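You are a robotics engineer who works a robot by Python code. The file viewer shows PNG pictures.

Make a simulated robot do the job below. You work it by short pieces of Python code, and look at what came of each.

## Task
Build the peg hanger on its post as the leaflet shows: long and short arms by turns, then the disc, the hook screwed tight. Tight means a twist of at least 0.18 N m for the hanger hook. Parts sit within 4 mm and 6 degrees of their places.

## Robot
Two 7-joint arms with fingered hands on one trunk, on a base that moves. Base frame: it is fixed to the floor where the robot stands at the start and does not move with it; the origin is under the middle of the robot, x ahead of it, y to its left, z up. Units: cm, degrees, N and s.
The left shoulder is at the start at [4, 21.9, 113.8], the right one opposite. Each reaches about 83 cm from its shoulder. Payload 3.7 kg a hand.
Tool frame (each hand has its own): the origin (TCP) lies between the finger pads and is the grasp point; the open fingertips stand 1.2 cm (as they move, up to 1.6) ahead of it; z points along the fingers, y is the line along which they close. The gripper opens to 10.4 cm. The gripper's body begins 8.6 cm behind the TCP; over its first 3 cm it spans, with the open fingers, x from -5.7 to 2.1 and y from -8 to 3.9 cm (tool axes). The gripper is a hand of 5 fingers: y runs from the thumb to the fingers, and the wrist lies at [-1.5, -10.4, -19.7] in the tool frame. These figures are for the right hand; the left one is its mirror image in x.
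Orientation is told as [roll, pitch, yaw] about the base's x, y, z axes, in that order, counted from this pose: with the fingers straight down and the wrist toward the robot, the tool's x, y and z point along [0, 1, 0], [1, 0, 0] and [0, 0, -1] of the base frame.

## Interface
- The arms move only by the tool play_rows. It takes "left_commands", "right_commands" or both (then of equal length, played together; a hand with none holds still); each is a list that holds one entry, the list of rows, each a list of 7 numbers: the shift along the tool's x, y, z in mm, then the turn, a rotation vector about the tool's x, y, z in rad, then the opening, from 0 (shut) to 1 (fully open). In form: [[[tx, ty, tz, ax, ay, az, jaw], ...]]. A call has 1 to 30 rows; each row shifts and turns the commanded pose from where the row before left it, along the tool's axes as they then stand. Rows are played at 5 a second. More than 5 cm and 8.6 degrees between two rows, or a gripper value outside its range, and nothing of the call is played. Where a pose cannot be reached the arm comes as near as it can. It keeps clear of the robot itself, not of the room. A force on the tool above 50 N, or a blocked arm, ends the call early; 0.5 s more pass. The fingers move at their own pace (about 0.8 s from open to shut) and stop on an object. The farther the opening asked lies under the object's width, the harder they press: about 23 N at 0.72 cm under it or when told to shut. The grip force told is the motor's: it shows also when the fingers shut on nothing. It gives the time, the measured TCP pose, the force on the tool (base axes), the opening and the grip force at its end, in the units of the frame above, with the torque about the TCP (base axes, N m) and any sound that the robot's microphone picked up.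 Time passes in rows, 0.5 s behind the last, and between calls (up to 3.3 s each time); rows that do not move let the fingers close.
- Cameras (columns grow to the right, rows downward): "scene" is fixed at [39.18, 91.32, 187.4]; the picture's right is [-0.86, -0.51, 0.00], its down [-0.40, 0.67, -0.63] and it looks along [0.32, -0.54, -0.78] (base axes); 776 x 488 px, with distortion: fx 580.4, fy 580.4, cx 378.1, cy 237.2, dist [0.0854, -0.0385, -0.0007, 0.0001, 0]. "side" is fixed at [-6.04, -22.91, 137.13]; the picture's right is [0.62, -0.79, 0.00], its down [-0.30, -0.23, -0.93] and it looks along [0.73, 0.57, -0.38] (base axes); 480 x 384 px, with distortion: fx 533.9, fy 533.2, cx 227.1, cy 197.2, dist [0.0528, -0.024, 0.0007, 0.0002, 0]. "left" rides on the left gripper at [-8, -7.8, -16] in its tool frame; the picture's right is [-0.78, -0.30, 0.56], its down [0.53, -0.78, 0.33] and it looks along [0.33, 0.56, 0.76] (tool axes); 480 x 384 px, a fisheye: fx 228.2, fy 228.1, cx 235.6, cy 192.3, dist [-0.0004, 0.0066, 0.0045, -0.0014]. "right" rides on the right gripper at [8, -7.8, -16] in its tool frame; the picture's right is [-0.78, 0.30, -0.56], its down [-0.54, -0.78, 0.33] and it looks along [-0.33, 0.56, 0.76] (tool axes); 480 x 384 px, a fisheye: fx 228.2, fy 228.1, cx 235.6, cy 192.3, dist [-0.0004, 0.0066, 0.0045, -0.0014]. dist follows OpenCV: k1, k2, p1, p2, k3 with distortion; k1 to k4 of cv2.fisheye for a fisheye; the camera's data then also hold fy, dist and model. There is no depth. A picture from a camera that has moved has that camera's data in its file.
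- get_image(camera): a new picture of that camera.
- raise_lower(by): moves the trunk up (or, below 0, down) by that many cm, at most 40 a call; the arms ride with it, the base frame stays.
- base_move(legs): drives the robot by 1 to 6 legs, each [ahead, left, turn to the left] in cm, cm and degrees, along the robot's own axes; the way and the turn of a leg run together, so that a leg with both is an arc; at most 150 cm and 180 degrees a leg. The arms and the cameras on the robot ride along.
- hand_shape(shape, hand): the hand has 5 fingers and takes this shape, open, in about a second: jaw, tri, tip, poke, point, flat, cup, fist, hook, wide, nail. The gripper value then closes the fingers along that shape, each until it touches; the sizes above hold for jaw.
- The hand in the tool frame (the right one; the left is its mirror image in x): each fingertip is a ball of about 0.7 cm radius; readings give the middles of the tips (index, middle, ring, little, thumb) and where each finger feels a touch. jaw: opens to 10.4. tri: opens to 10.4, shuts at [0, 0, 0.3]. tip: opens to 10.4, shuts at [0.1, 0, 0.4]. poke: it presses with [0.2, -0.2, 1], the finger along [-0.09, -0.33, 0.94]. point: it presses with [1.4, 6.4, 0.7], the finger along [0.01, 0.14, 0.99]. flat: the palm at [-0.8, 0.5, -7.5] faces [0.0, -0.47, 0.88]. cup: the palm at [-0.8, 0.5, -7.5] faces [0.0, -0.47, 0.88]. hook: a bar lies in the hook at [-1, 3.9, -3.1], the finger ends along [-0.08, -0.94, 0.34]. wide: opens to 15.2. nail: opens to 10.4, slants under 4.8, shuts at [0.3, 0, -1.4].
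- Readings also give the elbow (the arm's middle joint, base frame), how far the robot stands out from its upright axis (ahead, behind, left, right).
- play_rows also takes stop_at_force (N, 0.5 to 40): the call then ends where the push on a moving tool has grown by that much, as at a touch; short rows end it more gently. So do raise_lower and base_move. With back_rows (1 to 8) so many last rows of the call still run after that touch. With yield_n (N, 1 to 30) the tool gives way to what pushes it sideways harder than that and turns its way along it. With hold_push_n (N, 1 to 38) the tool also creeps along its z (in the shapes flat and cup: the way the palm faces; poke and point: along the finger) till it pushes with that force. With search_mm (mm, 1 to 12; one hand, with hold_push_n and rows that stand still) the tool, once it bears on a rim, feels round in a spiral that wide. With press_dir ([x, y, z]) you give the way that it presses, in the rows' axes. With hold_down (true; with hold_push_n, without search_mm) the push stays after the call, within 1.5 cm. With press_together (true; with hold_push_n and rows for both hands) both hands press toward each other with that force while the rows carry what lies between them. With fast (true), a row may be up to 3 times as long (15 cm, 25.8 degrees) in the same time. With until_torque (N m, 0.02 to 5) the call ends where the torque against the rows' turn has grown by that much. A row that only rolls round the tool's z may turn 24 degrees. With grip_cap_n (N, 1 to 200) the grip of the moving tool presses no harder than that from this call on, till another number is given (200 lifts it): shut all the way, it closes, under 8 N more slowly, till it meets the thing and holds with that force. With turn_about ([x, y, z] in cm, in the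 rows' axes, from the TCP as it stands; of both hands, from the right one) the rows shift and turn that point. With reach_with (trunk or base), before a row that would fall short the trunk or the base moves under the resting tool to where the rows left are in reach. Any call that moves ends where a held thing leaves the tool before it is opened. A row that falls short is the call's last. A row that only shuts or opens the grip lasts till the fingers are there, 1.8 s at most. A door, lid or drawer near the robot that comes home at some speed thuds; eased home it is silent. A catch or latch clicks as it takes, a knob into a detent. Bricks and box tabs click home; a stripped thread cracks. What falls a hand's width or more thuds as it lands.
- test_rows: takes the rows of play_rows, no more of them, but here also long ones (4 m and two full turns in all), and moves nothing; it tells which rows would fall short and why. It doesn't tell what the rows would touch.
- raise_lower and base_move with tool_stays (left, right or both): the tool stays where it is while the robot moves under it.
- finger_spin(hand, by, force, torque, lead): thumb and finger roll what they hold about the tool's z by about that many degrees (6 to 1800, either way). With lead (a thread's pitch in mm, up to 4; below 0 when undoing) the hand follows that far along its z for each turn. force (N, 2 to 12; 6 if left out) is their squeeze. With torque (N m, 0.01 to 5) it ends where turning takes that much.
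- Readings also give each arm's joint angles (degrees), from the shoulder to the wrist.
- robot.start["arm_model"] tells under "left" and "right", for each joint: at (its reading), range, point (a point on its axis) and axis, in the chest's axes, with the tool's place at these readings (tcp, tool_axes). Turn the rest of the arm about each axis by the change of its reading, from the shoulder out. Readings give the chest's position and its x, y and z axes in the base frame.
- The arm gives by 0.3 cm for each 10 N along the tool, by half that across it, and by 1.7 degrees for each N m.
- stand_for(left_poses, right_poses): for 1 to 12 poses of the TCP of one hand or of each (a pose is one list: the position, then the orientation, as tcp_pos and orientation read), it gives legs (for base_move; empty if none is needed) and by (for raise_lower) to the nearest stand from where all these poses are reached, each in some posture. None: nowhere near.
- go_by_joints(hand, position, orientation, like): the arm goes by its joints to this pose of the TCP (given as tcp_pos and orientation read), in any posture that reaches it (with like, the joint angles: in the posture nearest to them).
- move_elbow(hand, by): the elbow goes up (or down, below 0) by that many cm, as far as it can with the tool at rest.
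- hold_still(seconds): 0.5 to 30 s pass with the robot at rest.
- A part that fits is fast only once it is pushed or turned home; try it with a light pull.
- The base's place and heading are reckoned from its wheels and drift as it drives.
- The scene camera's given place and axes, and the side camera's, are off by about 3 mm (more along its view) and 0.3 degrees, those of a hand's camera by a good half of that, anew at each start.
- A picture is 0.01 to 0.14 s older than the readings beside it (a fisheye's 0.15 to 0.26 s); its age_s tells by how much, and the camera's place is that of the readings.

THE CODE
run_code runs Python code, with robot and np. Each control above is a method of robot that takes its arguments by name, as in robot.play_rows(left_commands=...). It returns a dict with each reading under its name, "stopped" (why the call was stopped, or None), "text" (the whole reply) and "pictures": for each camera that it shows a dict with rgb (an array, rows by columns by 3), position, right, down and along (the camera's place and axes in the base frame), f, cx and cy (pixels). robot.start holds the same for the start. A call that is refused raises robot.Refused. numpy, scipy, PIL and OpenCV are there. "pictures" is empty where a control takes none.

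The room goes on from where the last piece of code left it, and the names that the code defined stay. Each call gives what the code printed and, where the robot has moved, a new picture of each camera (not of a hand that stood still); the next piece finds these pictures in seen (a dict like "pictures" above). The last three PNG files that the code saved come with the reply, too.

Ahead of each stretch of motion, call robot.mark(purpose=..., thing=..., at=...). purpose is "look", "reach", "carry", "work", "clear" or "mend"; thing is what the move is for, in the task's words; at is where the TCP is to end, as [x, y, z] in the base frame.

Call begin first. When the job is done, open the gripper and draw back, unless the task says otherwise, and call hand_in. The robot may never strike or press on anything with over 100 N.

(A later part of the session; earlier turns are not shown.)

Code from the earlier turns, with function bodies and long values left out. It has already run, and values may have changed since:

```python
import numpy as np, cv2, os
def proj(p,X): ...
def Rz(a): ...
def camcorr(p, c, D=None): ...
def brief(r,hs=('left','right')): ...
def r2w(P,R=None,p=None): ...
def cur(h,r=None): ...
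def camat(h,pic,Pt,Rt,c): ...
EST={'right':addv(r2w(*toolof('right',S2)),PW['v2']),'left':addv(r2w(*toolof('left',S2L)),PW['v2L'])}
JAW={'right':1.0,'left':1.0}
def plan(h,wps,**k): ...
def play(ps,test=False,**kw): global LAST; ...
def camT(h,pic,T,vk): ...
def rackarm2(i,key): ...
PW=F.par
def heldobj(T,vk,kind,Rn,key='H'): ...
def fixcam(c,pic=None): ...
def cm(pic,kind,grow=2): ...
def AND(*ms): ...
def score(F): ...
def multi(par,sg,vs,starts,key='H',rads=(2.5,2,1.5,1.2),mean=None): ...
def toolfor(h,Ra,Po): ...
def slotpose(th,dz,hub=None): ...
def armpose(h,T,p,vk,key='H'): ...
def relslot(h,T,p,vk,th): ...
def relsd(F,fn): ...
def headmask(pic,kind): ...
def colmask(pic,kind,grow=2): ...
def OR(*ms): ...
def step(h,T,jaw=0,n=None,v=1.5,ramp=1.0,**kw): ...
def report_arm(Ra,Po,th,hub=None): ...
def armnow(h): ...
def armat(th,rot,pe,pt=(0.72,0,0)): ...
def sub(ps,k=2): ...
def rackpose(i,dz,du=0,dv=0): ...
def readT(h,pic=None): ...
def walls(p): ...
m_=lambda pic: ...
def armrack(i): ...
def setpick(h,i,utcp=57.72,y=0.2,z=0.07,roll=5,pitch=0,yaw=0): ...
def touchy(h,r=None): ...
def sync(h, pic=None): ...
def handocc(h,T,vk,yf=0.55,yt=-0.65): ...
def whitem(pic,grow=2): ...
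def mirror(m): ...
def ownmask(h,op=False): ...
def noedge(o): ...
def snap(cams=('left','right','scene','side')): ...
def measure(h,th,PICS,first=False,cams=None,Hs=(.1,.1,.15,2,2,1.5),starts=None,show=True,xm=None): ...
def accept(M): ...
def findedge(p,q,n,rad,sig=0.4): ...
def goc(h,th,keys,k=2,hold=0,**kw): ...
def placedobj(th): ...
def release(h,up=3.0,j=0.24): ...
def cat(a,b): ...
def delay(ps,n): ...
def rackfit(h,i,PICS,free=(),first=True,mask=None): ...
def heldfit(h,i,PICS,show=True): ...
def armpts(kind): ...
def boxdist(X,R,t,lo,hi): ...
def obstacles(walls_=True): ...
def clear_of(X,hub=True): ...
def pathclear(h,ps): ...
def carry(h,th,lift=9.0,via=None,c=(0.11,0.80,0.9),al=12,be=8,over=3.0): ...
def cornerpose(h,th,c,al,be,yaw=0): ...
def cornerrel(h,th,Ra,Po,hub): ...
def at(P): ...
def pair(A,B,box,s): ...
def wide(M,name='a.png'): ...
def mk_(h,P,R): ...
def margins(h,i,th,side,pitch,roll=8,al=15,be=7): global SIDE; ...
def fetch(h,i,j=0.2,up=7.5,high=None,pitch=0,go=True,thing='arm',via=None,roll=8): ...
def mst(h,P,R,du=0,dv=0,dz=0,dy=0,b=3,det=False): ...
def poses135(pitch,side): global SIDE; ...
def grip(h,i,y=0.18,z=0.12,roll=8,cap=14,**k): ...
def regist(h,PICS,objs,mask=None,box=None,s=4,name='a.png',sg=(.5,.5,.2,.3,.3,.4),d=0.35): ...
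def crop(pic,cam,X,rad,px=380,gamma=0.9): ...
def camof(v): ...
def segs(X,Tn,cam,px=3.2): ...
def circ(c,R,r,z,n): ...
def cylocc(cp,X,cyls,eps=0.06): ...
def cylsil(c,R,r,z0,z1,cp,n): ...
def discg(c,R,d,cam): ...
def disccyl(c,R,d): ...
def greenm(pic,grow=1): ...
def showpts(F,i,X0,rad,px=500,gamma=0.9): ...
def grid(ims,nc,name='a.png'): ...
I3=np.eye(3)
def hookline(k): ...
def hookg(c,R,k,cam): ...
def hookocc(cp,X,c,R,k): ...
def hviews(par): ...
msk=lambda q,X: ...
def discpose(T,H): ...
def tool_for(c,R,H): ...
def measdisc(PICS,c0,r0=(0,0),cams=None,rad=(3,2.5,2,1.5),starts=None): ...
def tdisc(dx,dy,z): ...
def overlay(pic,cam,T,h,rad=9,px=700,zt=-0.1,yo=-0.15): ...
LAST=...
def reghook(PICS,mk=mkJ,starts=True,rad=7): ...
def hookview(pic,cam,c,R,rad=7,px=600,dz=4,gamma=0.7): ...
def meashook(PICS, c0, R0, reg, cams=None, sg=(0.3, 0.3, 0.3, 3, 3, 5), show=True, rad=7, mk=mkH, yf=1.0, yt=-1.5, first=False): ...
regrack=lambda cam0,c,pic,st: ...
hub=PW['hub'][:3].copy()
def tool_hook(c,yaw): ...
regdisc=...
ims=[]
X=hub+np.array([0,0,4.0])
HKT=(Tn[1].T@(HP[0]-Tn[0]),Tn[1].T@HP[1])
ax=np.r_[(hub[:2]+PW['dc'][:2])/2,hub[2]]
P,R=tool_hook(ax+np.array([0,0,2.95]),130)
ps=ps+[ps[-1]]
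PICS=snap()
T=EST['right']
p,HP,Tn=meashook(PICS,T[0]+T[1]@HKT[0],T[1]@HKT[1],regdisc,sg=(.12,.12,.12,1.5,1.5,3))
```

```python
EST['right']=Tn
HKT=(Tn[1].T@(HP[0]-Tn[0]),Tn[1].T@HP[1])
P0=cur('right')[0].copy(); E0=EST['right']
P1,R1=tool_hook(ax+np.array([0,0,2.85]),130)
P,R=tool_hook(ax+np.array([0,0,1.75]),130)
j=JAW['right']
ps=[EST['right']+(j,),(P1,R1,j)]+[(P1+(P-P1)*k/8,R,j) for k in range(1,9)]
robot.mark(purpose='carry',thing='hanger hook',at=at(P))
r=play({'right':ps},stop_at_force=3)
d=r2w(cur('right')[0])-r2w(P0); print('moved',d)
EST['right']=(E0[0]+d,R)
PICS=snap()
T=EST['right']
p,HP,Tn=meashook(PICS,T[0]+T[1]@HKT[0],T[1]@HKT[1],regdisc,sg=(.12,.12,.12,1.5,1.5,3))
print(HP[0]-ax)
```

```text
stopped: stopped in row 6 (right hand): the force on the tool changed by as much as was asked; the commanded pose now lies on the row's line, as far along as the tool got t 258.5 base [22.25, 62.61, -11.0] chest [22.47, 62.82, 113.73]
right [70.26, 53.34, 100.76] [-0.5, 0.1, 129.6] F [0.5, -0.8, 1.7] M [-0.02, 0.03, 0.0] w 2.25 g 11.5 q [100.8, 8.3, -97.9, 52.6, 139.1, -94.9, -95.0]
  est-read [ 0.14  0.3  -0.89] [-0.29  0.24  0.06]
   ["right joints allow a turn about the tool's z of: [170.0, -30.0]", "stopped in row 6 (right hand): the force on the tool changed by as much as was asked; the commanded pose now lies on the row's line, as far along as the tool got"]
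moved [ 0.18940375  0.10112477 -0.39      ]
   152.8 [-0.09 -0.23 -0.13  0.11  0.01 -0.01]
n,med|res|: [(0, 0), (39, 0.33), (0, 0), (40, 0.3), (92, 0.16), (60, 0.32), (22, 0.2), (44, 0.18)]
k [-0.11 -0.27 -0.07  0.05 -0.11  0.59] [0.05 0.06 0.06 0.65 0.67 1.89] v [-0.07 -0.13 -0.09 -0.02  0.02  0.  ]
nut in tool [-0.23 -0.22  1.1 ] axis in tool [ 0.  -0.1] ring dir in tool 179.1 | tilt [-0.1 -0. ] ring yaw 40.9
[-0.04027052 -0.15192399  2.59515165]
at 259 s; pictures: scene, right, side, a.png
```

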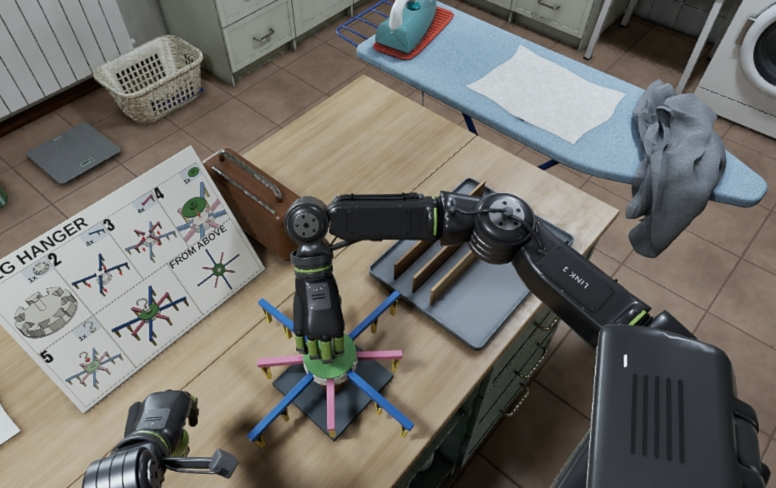

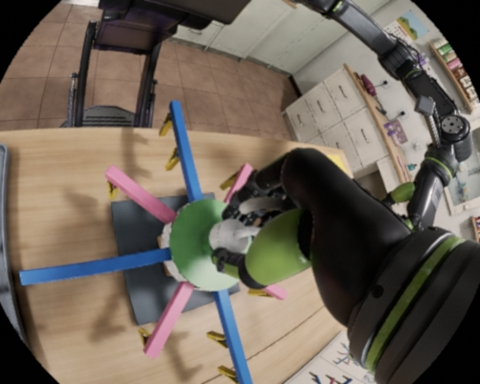

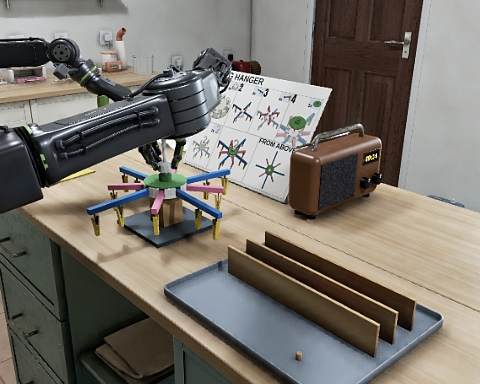

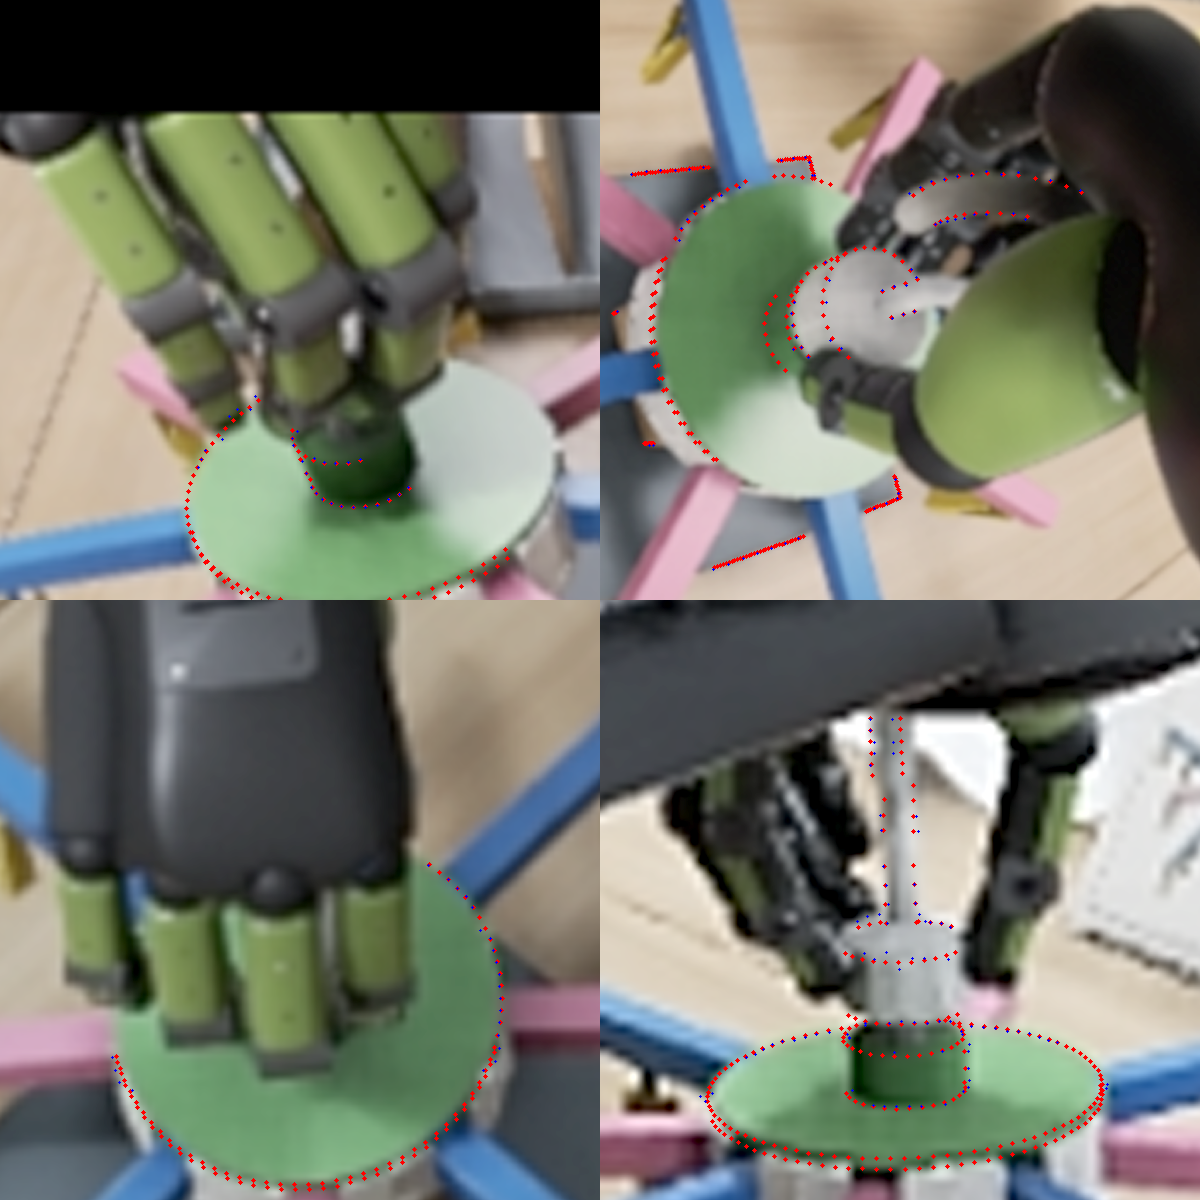

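```python
EST['right']=Tn
NUT=np.array([-0.28,-0.17,1.1])
def follow(T0,E0):
    # carry the estimate along with what the readings moved
    T1=r2w(*cur('right')); EST['right']=(E0[0]+T1[0]-T0[0],T1[1]@T0[1].T@E0[1])
def twist(deg,rate=16,about=None,ramp=(2,2),hold=0,**kw):
    global LAST
    T0=r2w(*cur('right')); E0=EST['right']
    n=max(1,int(np.ceil(abs(deg)/rate+sum(ramp)/2))); t=np.arange(n)+.5
    v=np.minimum(1,np.minimum(t/max(ramp[0],1e-6),(n-t)/max(ramp[1],1e-6))); d=v/v.sum()*deg
    rows=[[0,0,0,0,0,float(np.radians(x)),float(JAW['right'])] for x in list(d)+[0]*hold]
    r=robot.play_rows(right_commands=[rows],turn_about=[float(x) for x in (NUT if about is None else about)],**kw); LAST=r
    follow(T0,E0); brief(r,('right',))
    print('  dz',round(cur('right')[0][2]-T0[0][2],2),'tips',r['right_fingertips'],[l for l in r['text'].split('\n') if not any(l.startswith(x) for x in ('clock','left_','right_','trunk','robot x','stands','chest'))])
    T=r2w(*cur('right')); print('  axis point (read) - ax',np.round(T[0]+T[1]@(NUT if about is None else about)-ax,2))
    return r
T=r2w(*cur('right')); print(T[0]+T[1]@NUT-ax)
robot.mark(purpose='work',thing='hanger hook',at=at(EST['right'][0]))
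r=twist(70,rate=14,hold=1,hold_push_n=4,until_torque=0.2)
PICS=snap()
T=EST['right']
HKT=(NUT.copy(),HKT[1])
p,HP,Tn=meashook(PICS,T[0]+T[1]@HKT[0],T[1]@HKT[1],regdisc,sg=(.12,.12,.12,1.5,1.5,3))
print(HP[0]-ax)
```

```text
[-0.16915728 -0.36581585  2.66159605]
stopped: None t 260.3 base [22.25, 62.61, -11.0] chest [22.41, 62.79, 113.68]
right [70.41, 53.62, 100.79] [-0.1, -0.6, 59.3] F [0.2, 0.0, 2.7] M [0.03, -0.01, 0.04] w 2.17 g 14.1 q [113.9, 26.8, -110.9, 93.3, 119.4, -43.0, -14.1]
  dz 0.03 tips [[0.65, 1.51, 0.37], [-1.08, 1.57, 0.38], [-2.68, 1.1, 0.01], [-4.32, 1.21, -1.19], [0.04, -2.1, 0.3]] ["right joints allow a turn about the tool's z of: [110.0, -100.0]"]
  axis point (read) - ax [-0.19 -0.42  2.69]
   165.4 [ 0.03 -0.12 -0.41 -0.2  -0.16  0.1 ]
n,med|res|: [(10, 0.91), (39, 0.28), (4, 0.49), (5, 0.52), (76, 0.16), (65, 0.4), (48, 0.23), (37, 0.22)]
k [-0.03 -0.12 -0.37 -0.   -1.23 -1.18] [0.05 0.06 0.08 0.72 0.62 2.13] v [ 0.01 -0.1  -0.46 -0.15 -0.08  0.08]
nut in tool [-0.25 -0.2   1.01] axis in tool [ 0.8 -0.9] ring dir in tool -179.1 | tilt [-1.2 -0.8] ring yaw -31.1
[-0.09270184 -0.24628163  2.25504625]
at 260 s; pictures: scene, right, side, a.png
```

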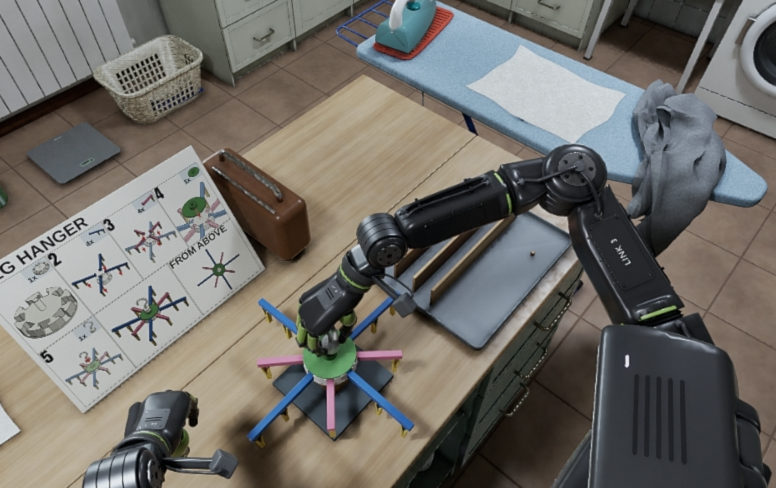

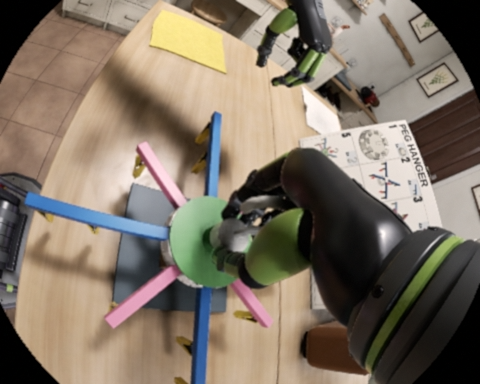

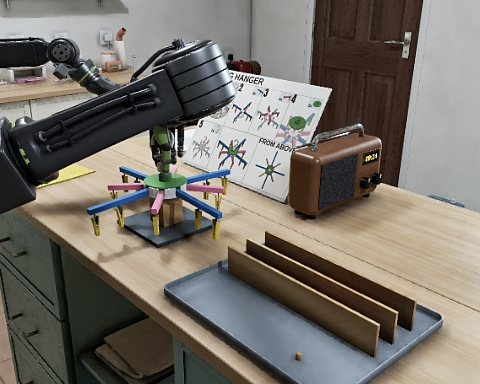

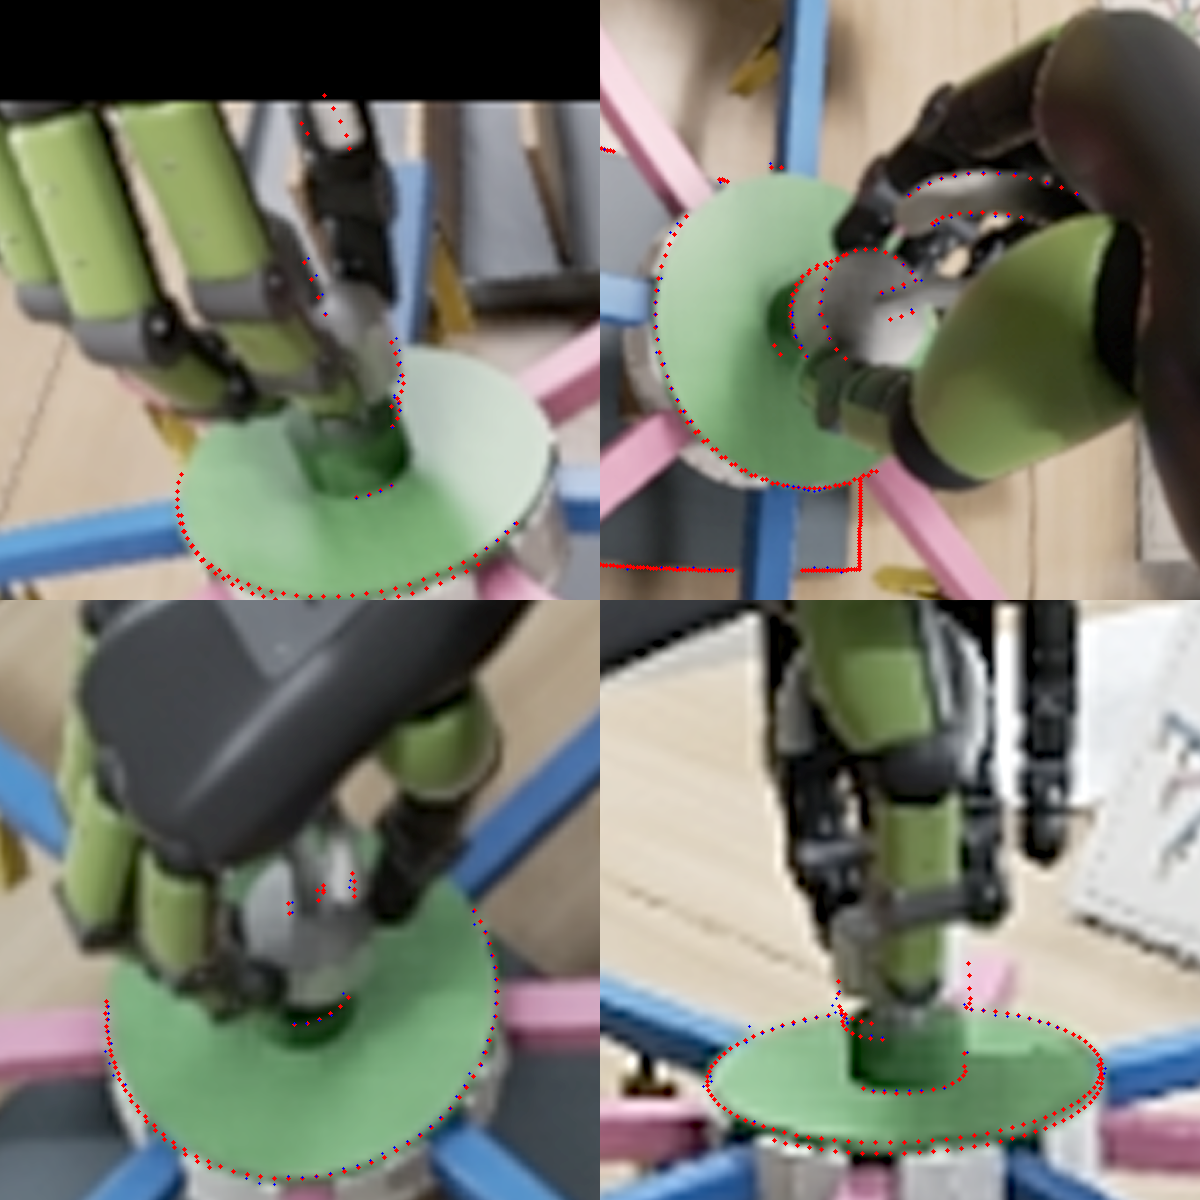

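```python
def views(PICS,X=None,rad=4,px=600,T=None,cams=('right','left','side','scene'),gamma=0.75,nc=2,name='a.png',extra=None):
    X=ax+np.array([0,0,2.7]) if X is None else X; ims=[]
    for c in cams:
        pic=PICS[c]
        cam=camat(c,pic,*((T or EST['right']) if c=='right' else EST['left']),PW[c]) if c in('left','right') else camcorr(pic,PW[c])
        im,A=crop(pic,cam,X,rad,px,gamma); im=np.ascontiguousarray(im)
        for Y in (extra if extra is not None else [ax+np.array([0,0,z]) for z in (1.72,2.2,2.7,3.2,3.7,4.2)]):
            u=proj(cam,np.array(Y))[0]; q=A@np.r_[u,1]; cv2.circle(im,(int(round(q[0])),int(round(q[1]))),2,(255,0,0),-1)
        ims.append(im)
    grid(ims,nc,name)
views(PICS)
print(LAST['text'])
```

```text
clock: 260.3
left_tcp_pos: [80.15, 77.22, 101.97]
left_orientation: [3.1, -5.5, -54.7]
left_contact_force: [-0.6, 0.0, -0.1]
left_ft_torque: [0.01, 0.03, -0.01]
left_grip_width: 2.56
left_grasp_force: 0.0
left_shape: tri
left_fingertips: [[-0.74, 1.88, 0.4], [0.9, 1.99, 0.43], [2.46, -0.72, -5.58], [3.58, -0.9, -6.1], [0.03, -2.12, 0.3]]
left_joint angles: [111.0, 61.6, -105.0, 96.7, 105.2, -50.1, -12.1]
left_elbow: [51.26, 106.78, 119.48]
right_tcp_pos: [70.41, 53.62, 100.79]
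right_orientation: [-0.1, -0.6, 59.3]
right_contact_force: [0.2, 0.0, 2.7]
right_ft_torque: [0.03, -0.01, 0.04]
right_grip_width: 2.17
right_grasp_force: 14.1
right_shape: jaw
right_fingertips: [[0.65, 1.51, 0.37], [-1.08, 1.57, 0.38], [-2.68, 1.1, 0.01], [-4.32, 1.21, -1.19], [0.04, -2.1, 0.3]]
right_touch: [[0.48, 1.05, 0.44], [-0.92, 1.17, 0.32], -, -, [-0.08, -1.51, 0.29]]
right_joint angles: [113.9, 26.8, -110.9, 93.3, 119.4, -43.0, -14.1]
right_elbow: [45.92, 23.06, 124.91]
right joints allow a turn about the tool's z of: [110.0, -100.0]
trunk travel left (down, up): [-37.5, 9.7]
robot x, y, heading: [22.25, 62.61, -11.0]
stands out: [59.1, 36.0, 56.0, 41.7]
chest position: [22.41, 62.79, 113.68]
chest axes: [[0.9808, -0.1948, -0.0017], [0.1948, 0.9809, -0.0012], [0.0019, 0.0008, 1.0]]
at 260 s; pictures: a.png
```

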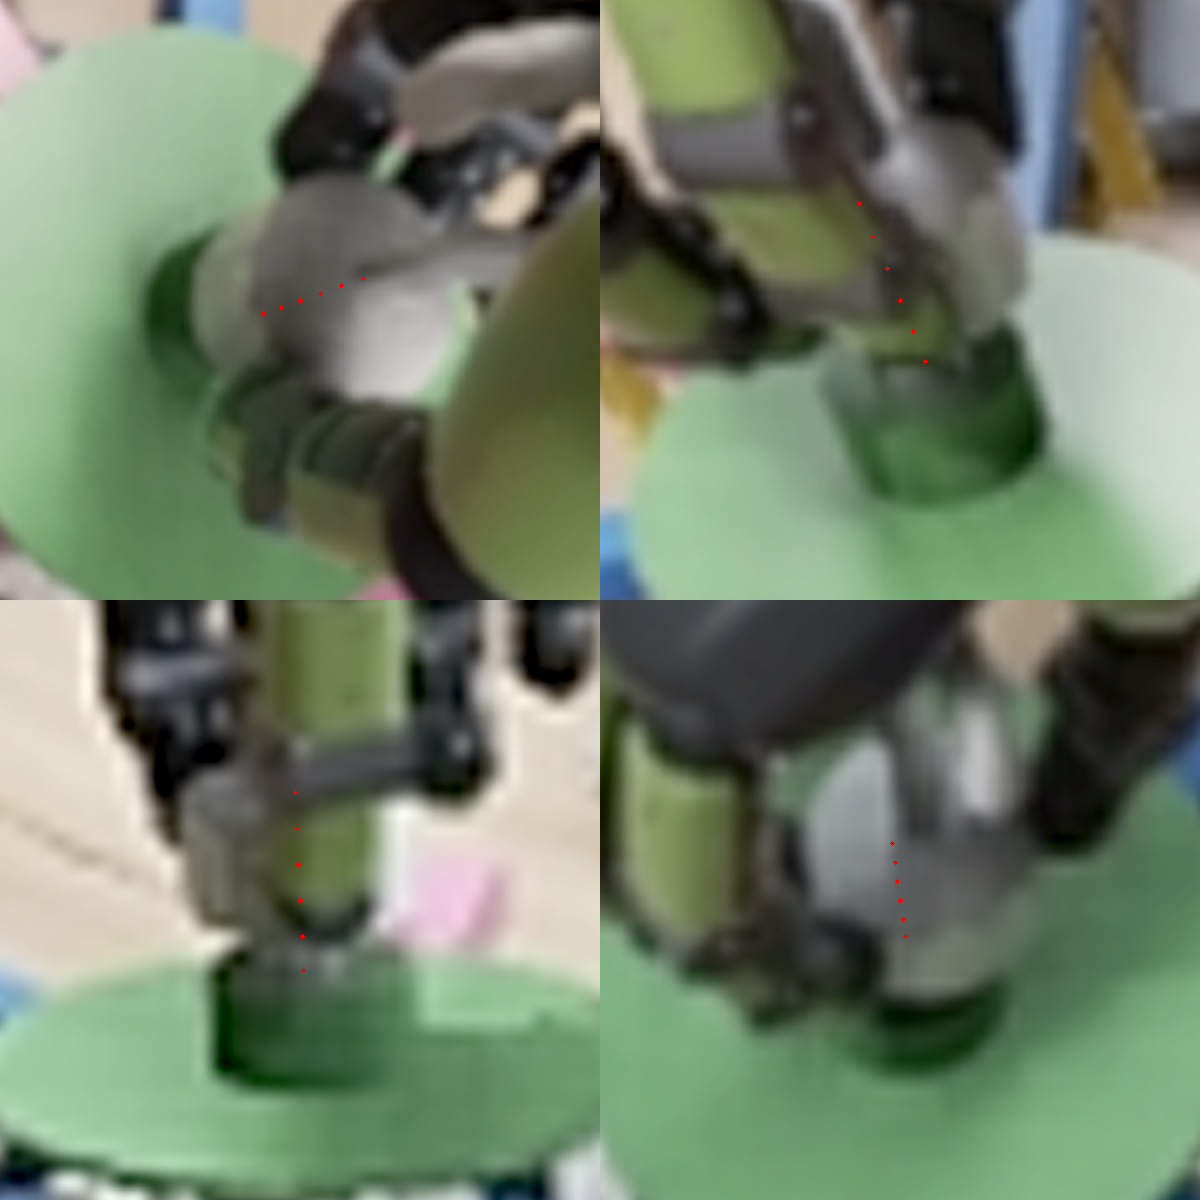

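```python
def cams_of(PICS,p,T):
    return {c:(camT('right',PICS[c],T,'v')(p) if c=='right' else camT('left',PICS[c],EST['left'],'vo')(p) if c=='left' else fixcam(c,PICS[c])(p)) for c in PICS}
def overlay(PICS,CM,c,R,dc,rad=4,px=600,X=None,cams=('right','left','side','scene'),name='a.png',gamma=0.75):
    X=ax+np.array([0,0,2.7]) if X is None else X; ims=[]
    for k in cams:
        cam=CM[k]; im,A=crop(PICS[k],cam,X,rad,px,gamma); im=np.ascontiguousarray(im)
        for E,col in ((hookg(c,R,PW['hk'],cam)[0],(255,0,0)),(discg(dc,I3,PW['dd'],cam)[0],(0,0,255))):
            q=proj(cam,E.mean(1))@A[:,:2].T+A[:,2]
            for u in q: cv2.circle(im,(int(round(u[0])),int(round(u[1]))),2,col,-1)
        ims.append(im)
    grid(ims,2,name)
CM=cams_of(PICS,p,EST['right'])
print(p['dc']-ax,p['vo'].round(2))
overlay(PICS,CM,ax+np.array([0,0,2.6]),Rz(-31),p['dc'],rad=5)
```

```text
[ 0.04958728 -0.02182648  0.16520613] [ 0.    0.02 -0.02  0.01 -0.01 -0.  ]
at 260 s; pictures: a.png
```

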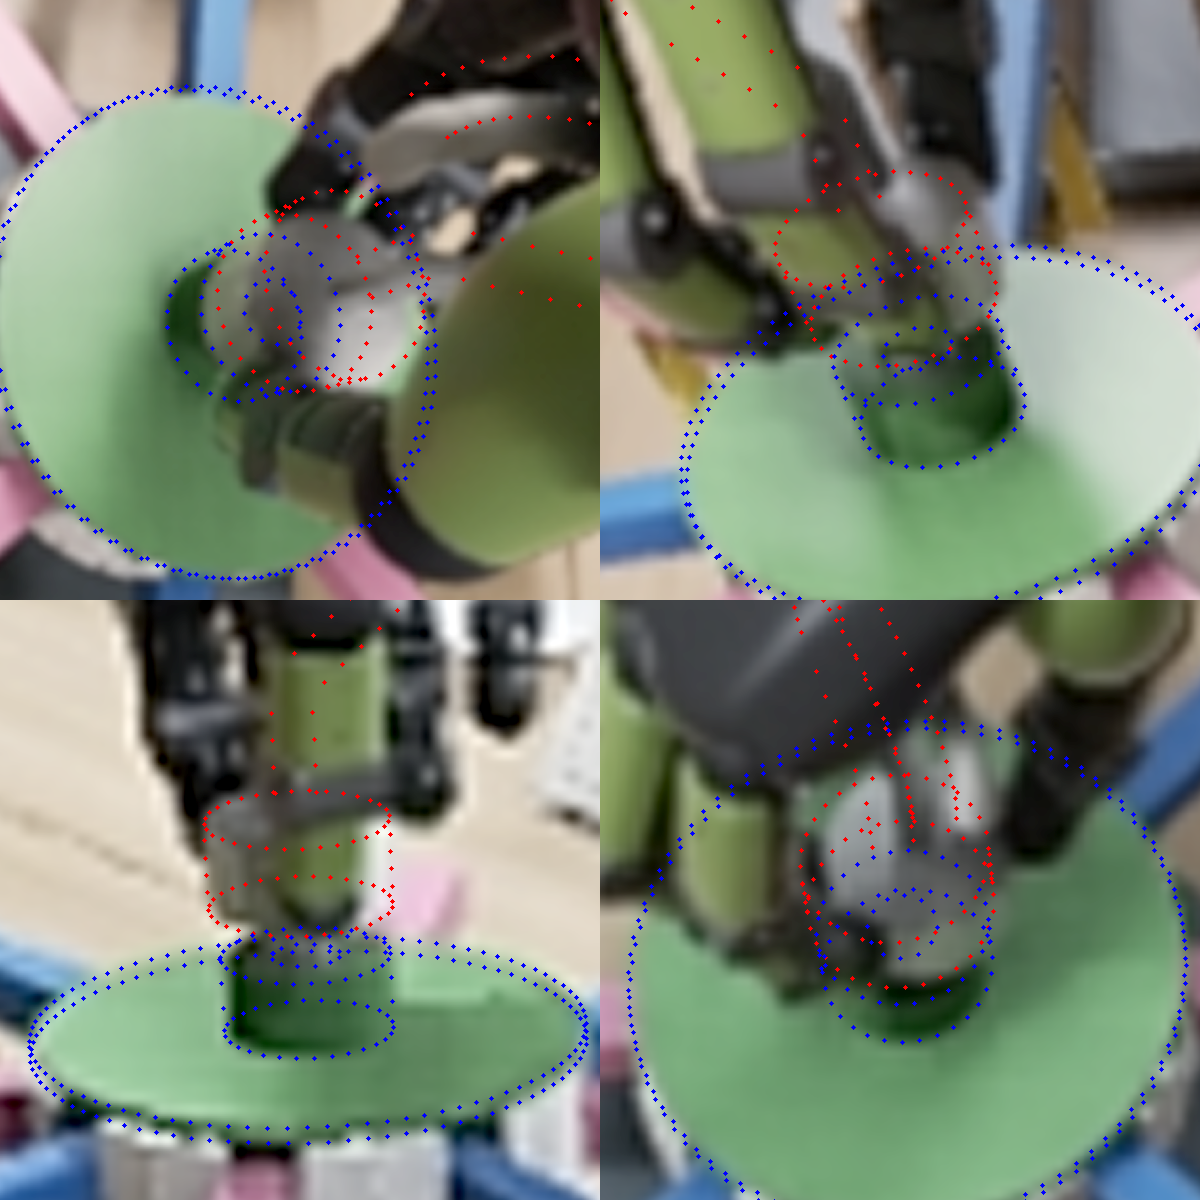

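```python
overlay(PICS,CM,ax+np.array([-0.24,-0.22,2.6]),Rz(-31),p['dc'],rad=5,name='b.png')
E_keep=EST['right']
print(EST['right'][0]+EST['right'][1]@NUT-ax)
EST['right']=(E_keep[0]+np.array([-0.15,-0.1,-0.2]),E_keep[1])
p2,HP2,Tn2=meashook(PICS,ax+np.array([-0.24,-0.22,2.6]),Rz(-31),regdisc,sg=(.12,.12,.05,.7,.7,2))
print(HP2[0]-ax,p2['dc']-ax, Tn2[0]-E_keep[0]); EST['right']=E_keep
```

```text
[-0.05806918 -0.12939794  2.6249414 ]
   166.2 [ 0.14  0.02 -0.22 -0.21 -0.09  0.14]
n,med|res|: [(7, 1.05), (36, 0.27), (5, 0.26), (8, 0.56), (76, 0.15), (66, 0.38), (49, 0.23), (38, 0.22)]
k [ 0.08 -0.04 -0.22  0.28 -0.12  0.4 ] [0.04 0.06 0.05 0.52 0.51 1.57] v [ 0.11  0.02 -0.16 -0.21 -0.01  0.09]
nut in tool [-0.25 -0.24  0.98] axis in tool [0.1 0.1] ring dir in tool -179.6 | tilt [-0.1 -0.3] ring yaw -30.6
[-0.15820276 -0.25754113  2.38343902] [ 0.04885994 -0.02125215  0.16460036] [-0.03985687 -0.07920311 -0.35744399]
at 260 s; pictures: b.png, a.png
```

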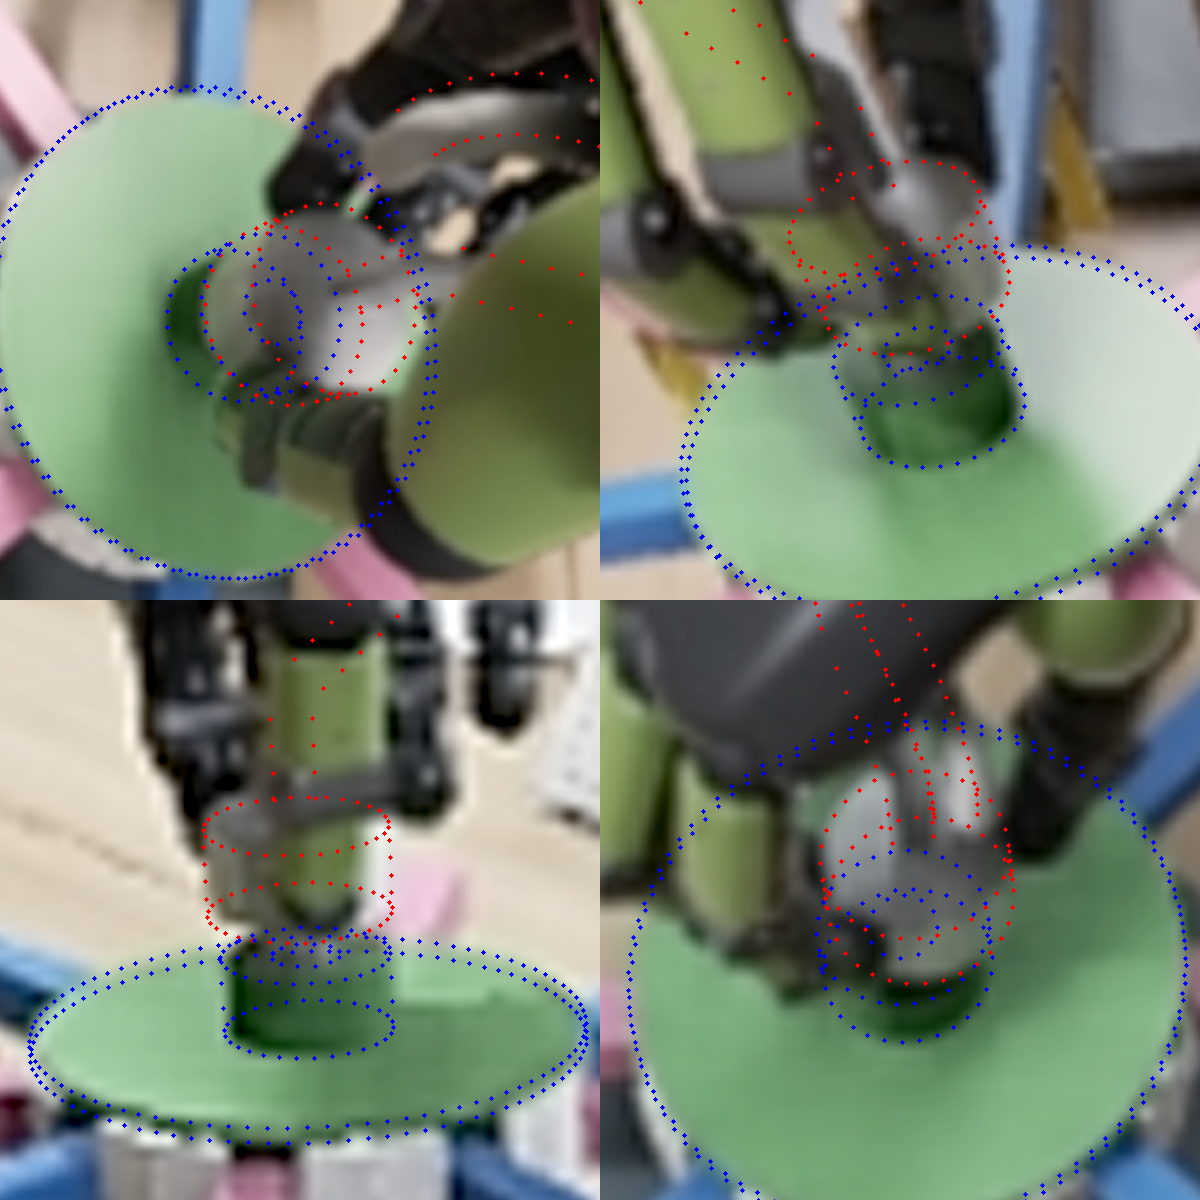

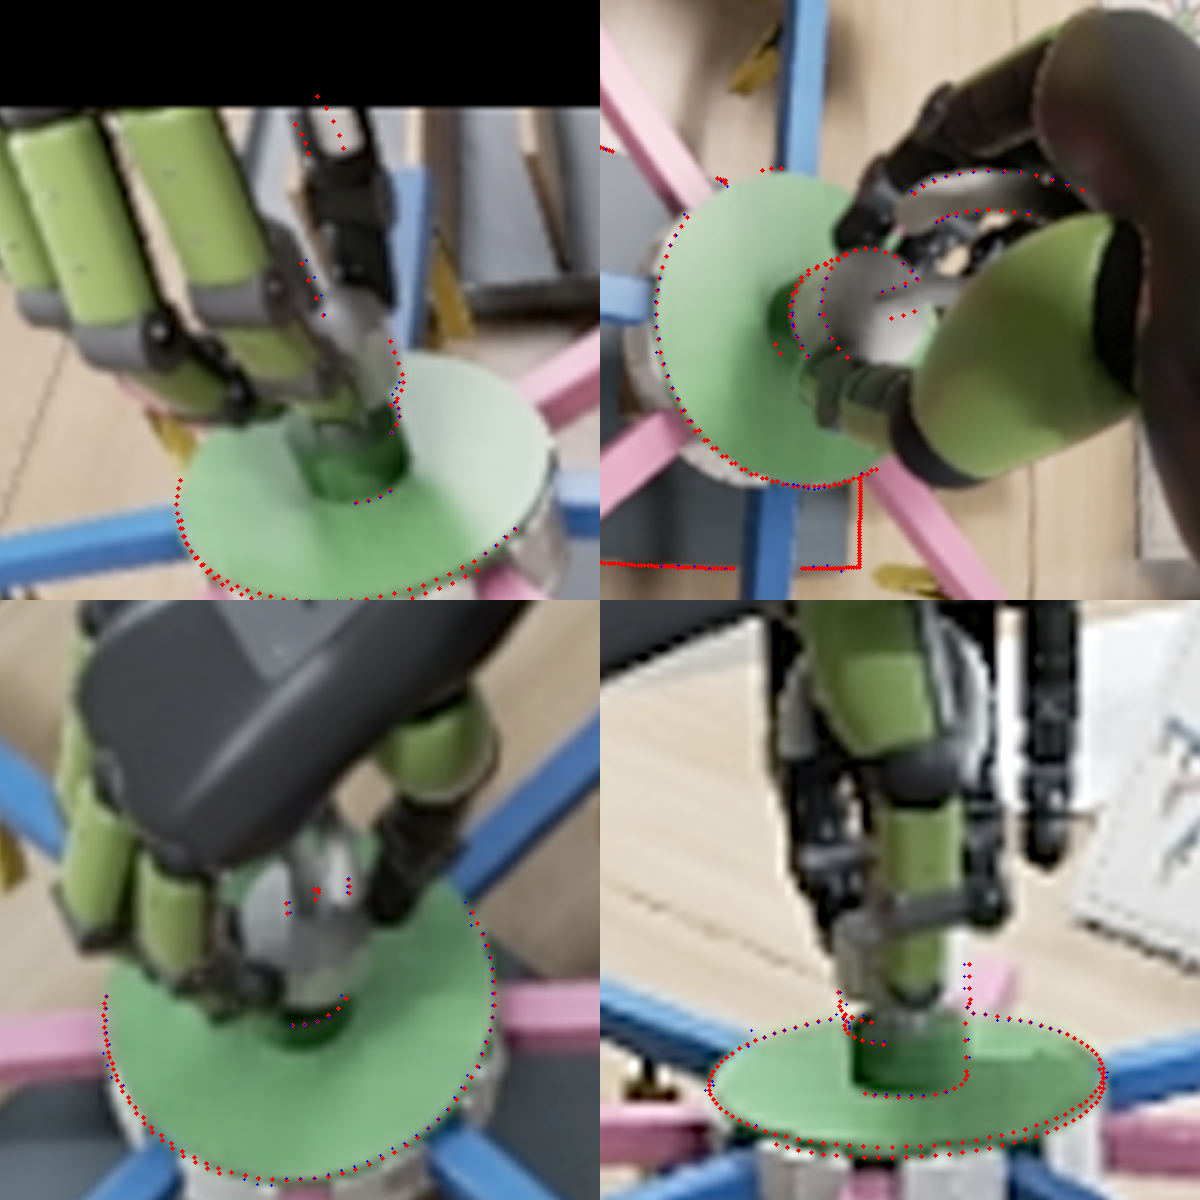

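```python
Rt=EST['right'][1]
NUT=np.array([-0.26,-0.2,1.05])
EST['right']=(ax+np.array([-0.21,-0.23,2.56])-Rt@NUT,Rt)
T0=r2w(*cur('right')); E0=EST['right']; j=JAW['right']
d=np.array([0.25,0.24,0])
ps=[(E0[0]+d*k,Rt,j) for k in (0,.5,1,1,1,1)]
robot.mark(purpose='carry',thing='hanger hook',at=at(E0[0]+d))
r=play({'right':ps},hold_push_n=3)
follow(T0,E0); print('moved',EST['right'][0]-E0[0], r['right_touch'], r['right_fingertips'])
PICS=snap()
T=EST['right']; HKT=(NUT.copy(),HKT[1])
p,HP,Tn=meashook(PICS,T[0]+T[1]@HKT[0],Rz(-30.6),regdisc,sg=(.12,.12,.08,.8,.8,2),show=False)
print(HP[0]-ax)
CM=cams_of(PICS,p,EST['right'])
overlay(PICS,CM,np.r_[ax[:2],(T[0]+T[1]@NUT)[2]],Rz(-30.6),p['dc'],rad=5)
```

```text
stopped: None t 261.5 base [22.25, 62.61, -11.0] chest [22.45, 62.8, 113.68]
right [70.67, 53.91, 100.38] [-0.2, -0.2, 59.4] F [0.7, 1.0, 0.0] M [-0.01, 0.01, -0.06] w 2.32 g 10.2 q [113.4, 26.2, -110.8, 92.7, 119.2, -43.0, -14.2]
  est-read [0.01 0.15 0.23] [ 0.54  0.26 -0.03]
   ["right joints allow a turn about the tool's z of: [110.0, -100.0]"]
moved [ 0.25827599  0.29153647 -0.41      ] [[0.38, 1.14, 0.43], [-1.02, 0.99, 0.25], None, None, [-0.11, -1.67, 0.24]] [[0.65, 1.51, 0.37], [-1.08, 1.57, 0.38], [-2.68, 1.1, 0.01], [-4.32, 1.21, -1.19], [-0.01, -2.24, 0.22]]
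   167.9 [-0.02 -0.07  0.2  -0.13 -0.09  0.17]
n,med|res|: [(16, 0.21), (37, 0.29), (4, 0.38), (4, 0.21), (75, 0.16), (74, 0.24), (46, 0.36), (48, 0.21)]
k [-0.05 -0.11  0.2   0.52 -0.55  1.38] [0.04 0.06 0.06 0.52 0.43 1.47] v [-0.01 -0.05  0.15 -0.18 -0.04  0.13]
nut in tool [-0.26 -0.27  1.  ] axis in tool [ 0.3 -0.7] ring dir in tool 179.2 | tilt [-0.5 -0.5] ring yaw -29.2
[ 0.00122742 -0.05252284  2.35376951]
at 262 s; pictures: scene, right, side, a.png
```

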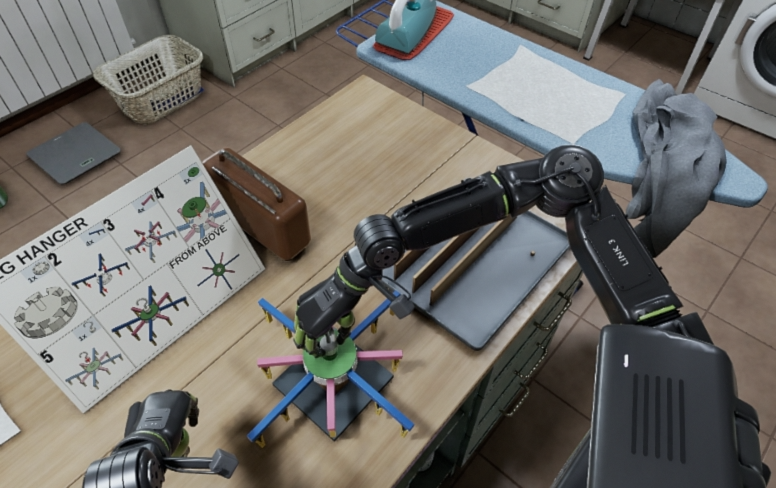

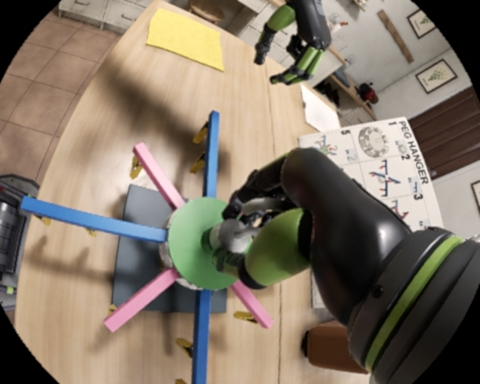

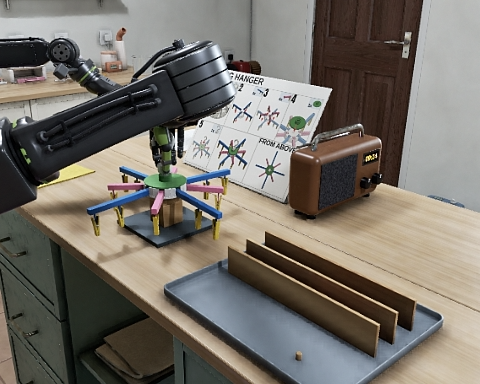

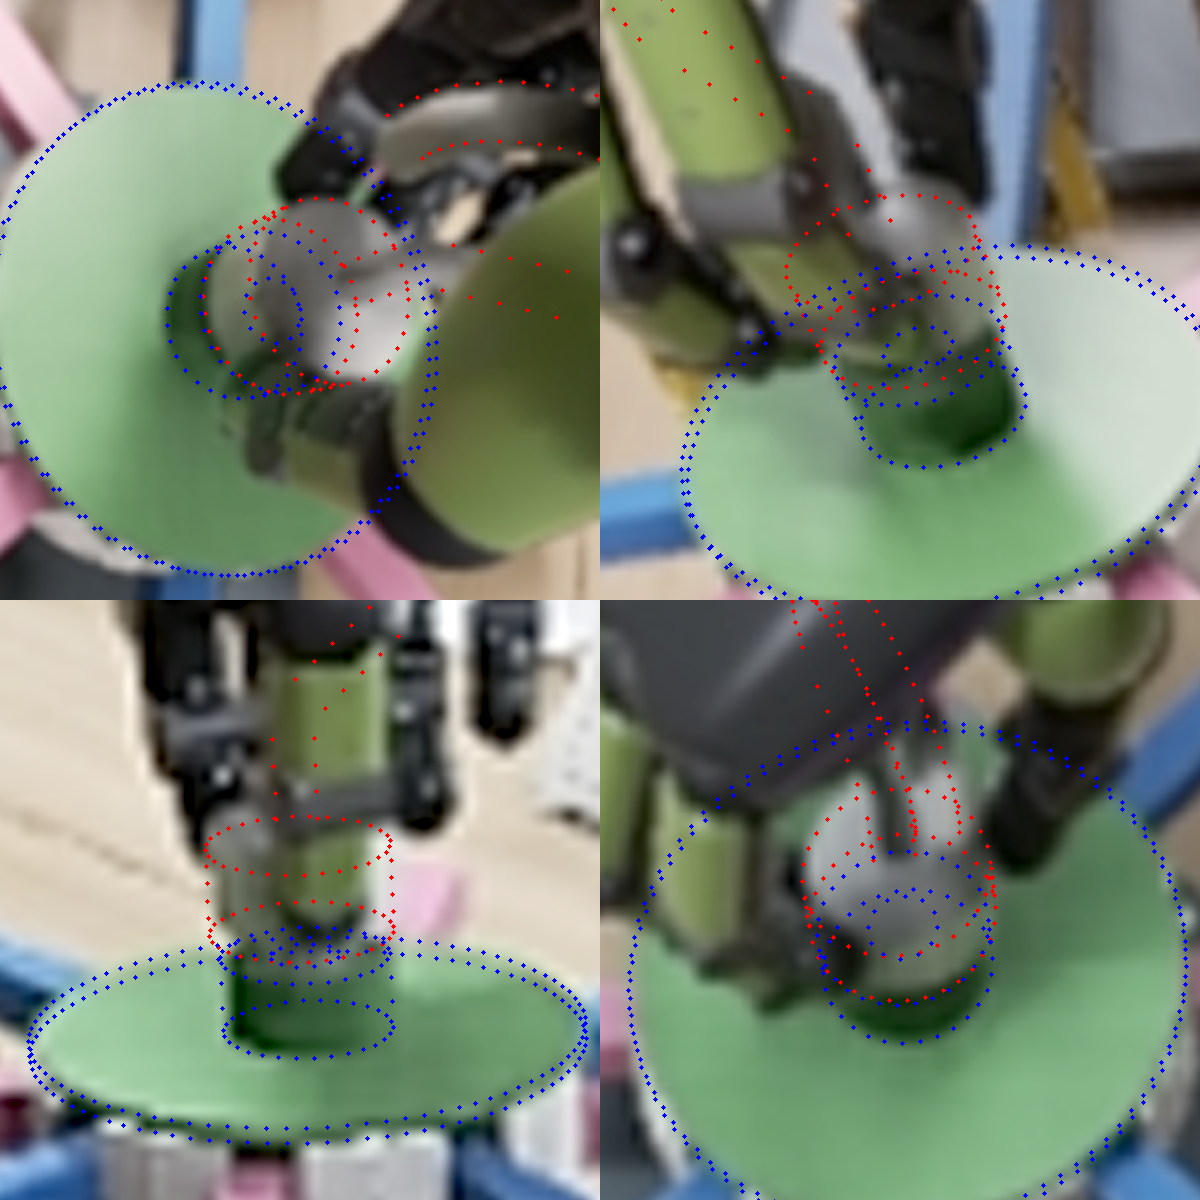

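```python
EST['right']=Tn
NUT=np.array([-0.26,-0.22,1.02])
rows=[[0,0,0,0,0,float(np.radians(14)),0.]]*11
print(robot.test_rows(right_commands=[rows])['text'][:400])
robot.mark(purpose='work',thing='hanger hook',at=at(EST['right'][0]))
r=twist(70,rate=14,hold=0,hold_push_n=4,until_torque=0.2)
print(r['right_touch'])
```

```text
every row is in reach
right fingertips at the last pose, as now bent (base frame): [[71.2, 52.3, 99.9], [69.5, 52.3, 100.0], [67.9, 52.9, 100.3], [66.3, 53.0, 101.5], [70.9, 56.0, 100.1]]
stopped: None t 263.3 base [22.25, 62.62, -11.0] chest [22.37, 62.97, 113.73]
right [71.12, 53.86, 100.01] [0.6, -0.2, -10.6] F [-0.8, 1.7, 3.8] M [0.0, -0.05, 0.04] w 2.19 g 14.0 q [137.5, 3.3, -134.5, 103.2, 91.2, -44.2, 95.2]
  dz -0.37 tips [[0.65, 1.51, 0.37], [-1.08, 1.57, 0.38], [-2.68, 1.1, 0.01], [-4.32, 1.21, -1.19], [-0.04, -2.02, 0.25]] ["right joints allow a turn about the tool's z of: [70.0, -160.0]"]
  axis point (read) - ax [ 0.1  -0.1   1.99]
[[0.33, 1.1, 0.36], [-0.97, 1.23, 0.3], None, None, [-0.14, -1.74, 0.27]]
at 263 s; pictures: scene, right, side
```

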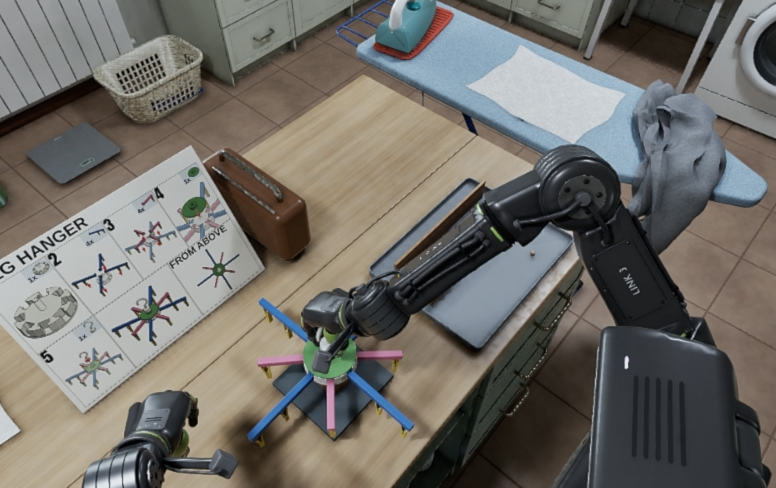

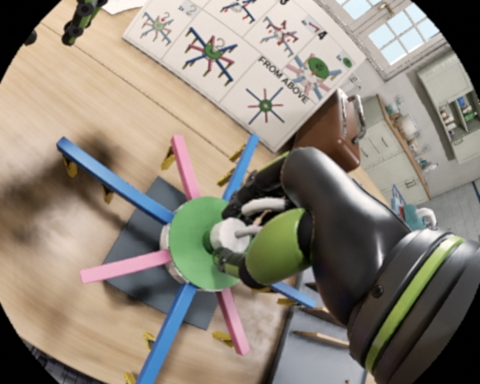

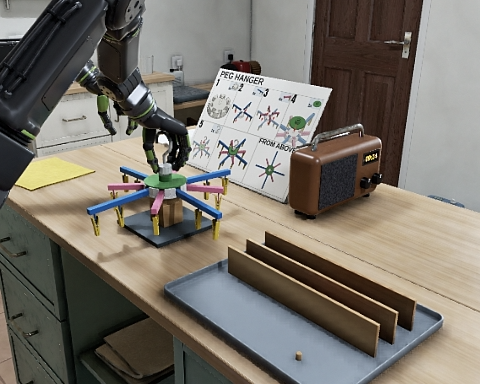

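```python
PICS=snap()
T=EST['right']; print(T[0]+T[1]@NUT-ax)
p,HP,Tn=meashook(PICS,np.r_[ax[:2],(T[0]+T[1]@NUT)[2]+0.1],Rz(-100),regdisc,sg=(.1,.1,.15,.8,.8,2),show=False)
print(HP[0]-ax)
CM=cams_of(PICS,p,EST['right'])
overlay(PICS,CM,HP[0],HP[1],p['dc'],rad=5)
views(PICS,rad=3.5,extra=[],T=Tn,name='b.png')
```

```text
[0.10325298 0.05756861 1.95734539]
   134.3 [ 0.07 -0.21 -0.14 -0.13  0.02  0.18]
n,med|res|: [(41, 0.23), (40, 0.36), (4, 0.45), (28, 0.53), (92, 0.19), (66, 0.29), (19, 0.19), (34, 0.39)]
k [ 0.04 -0.13  0.11  0.21 -0.53  2.72] [0.04 0.05 0.04 0.55 0.45 1.48] v [ 0.03 -0.2   0.01 -0.13  0.14  0.03]
nut in tool [-0.26 -0.32  0.82] axis in tool [ 0.4 -0.6] ring dir in tool 177.2 | tilt [-0.5 -0.2] ring yaw -97.3
[ 0.03588548 -0.12880962  2.17032608]
at 263 s; pictures: a.png, b.png
```

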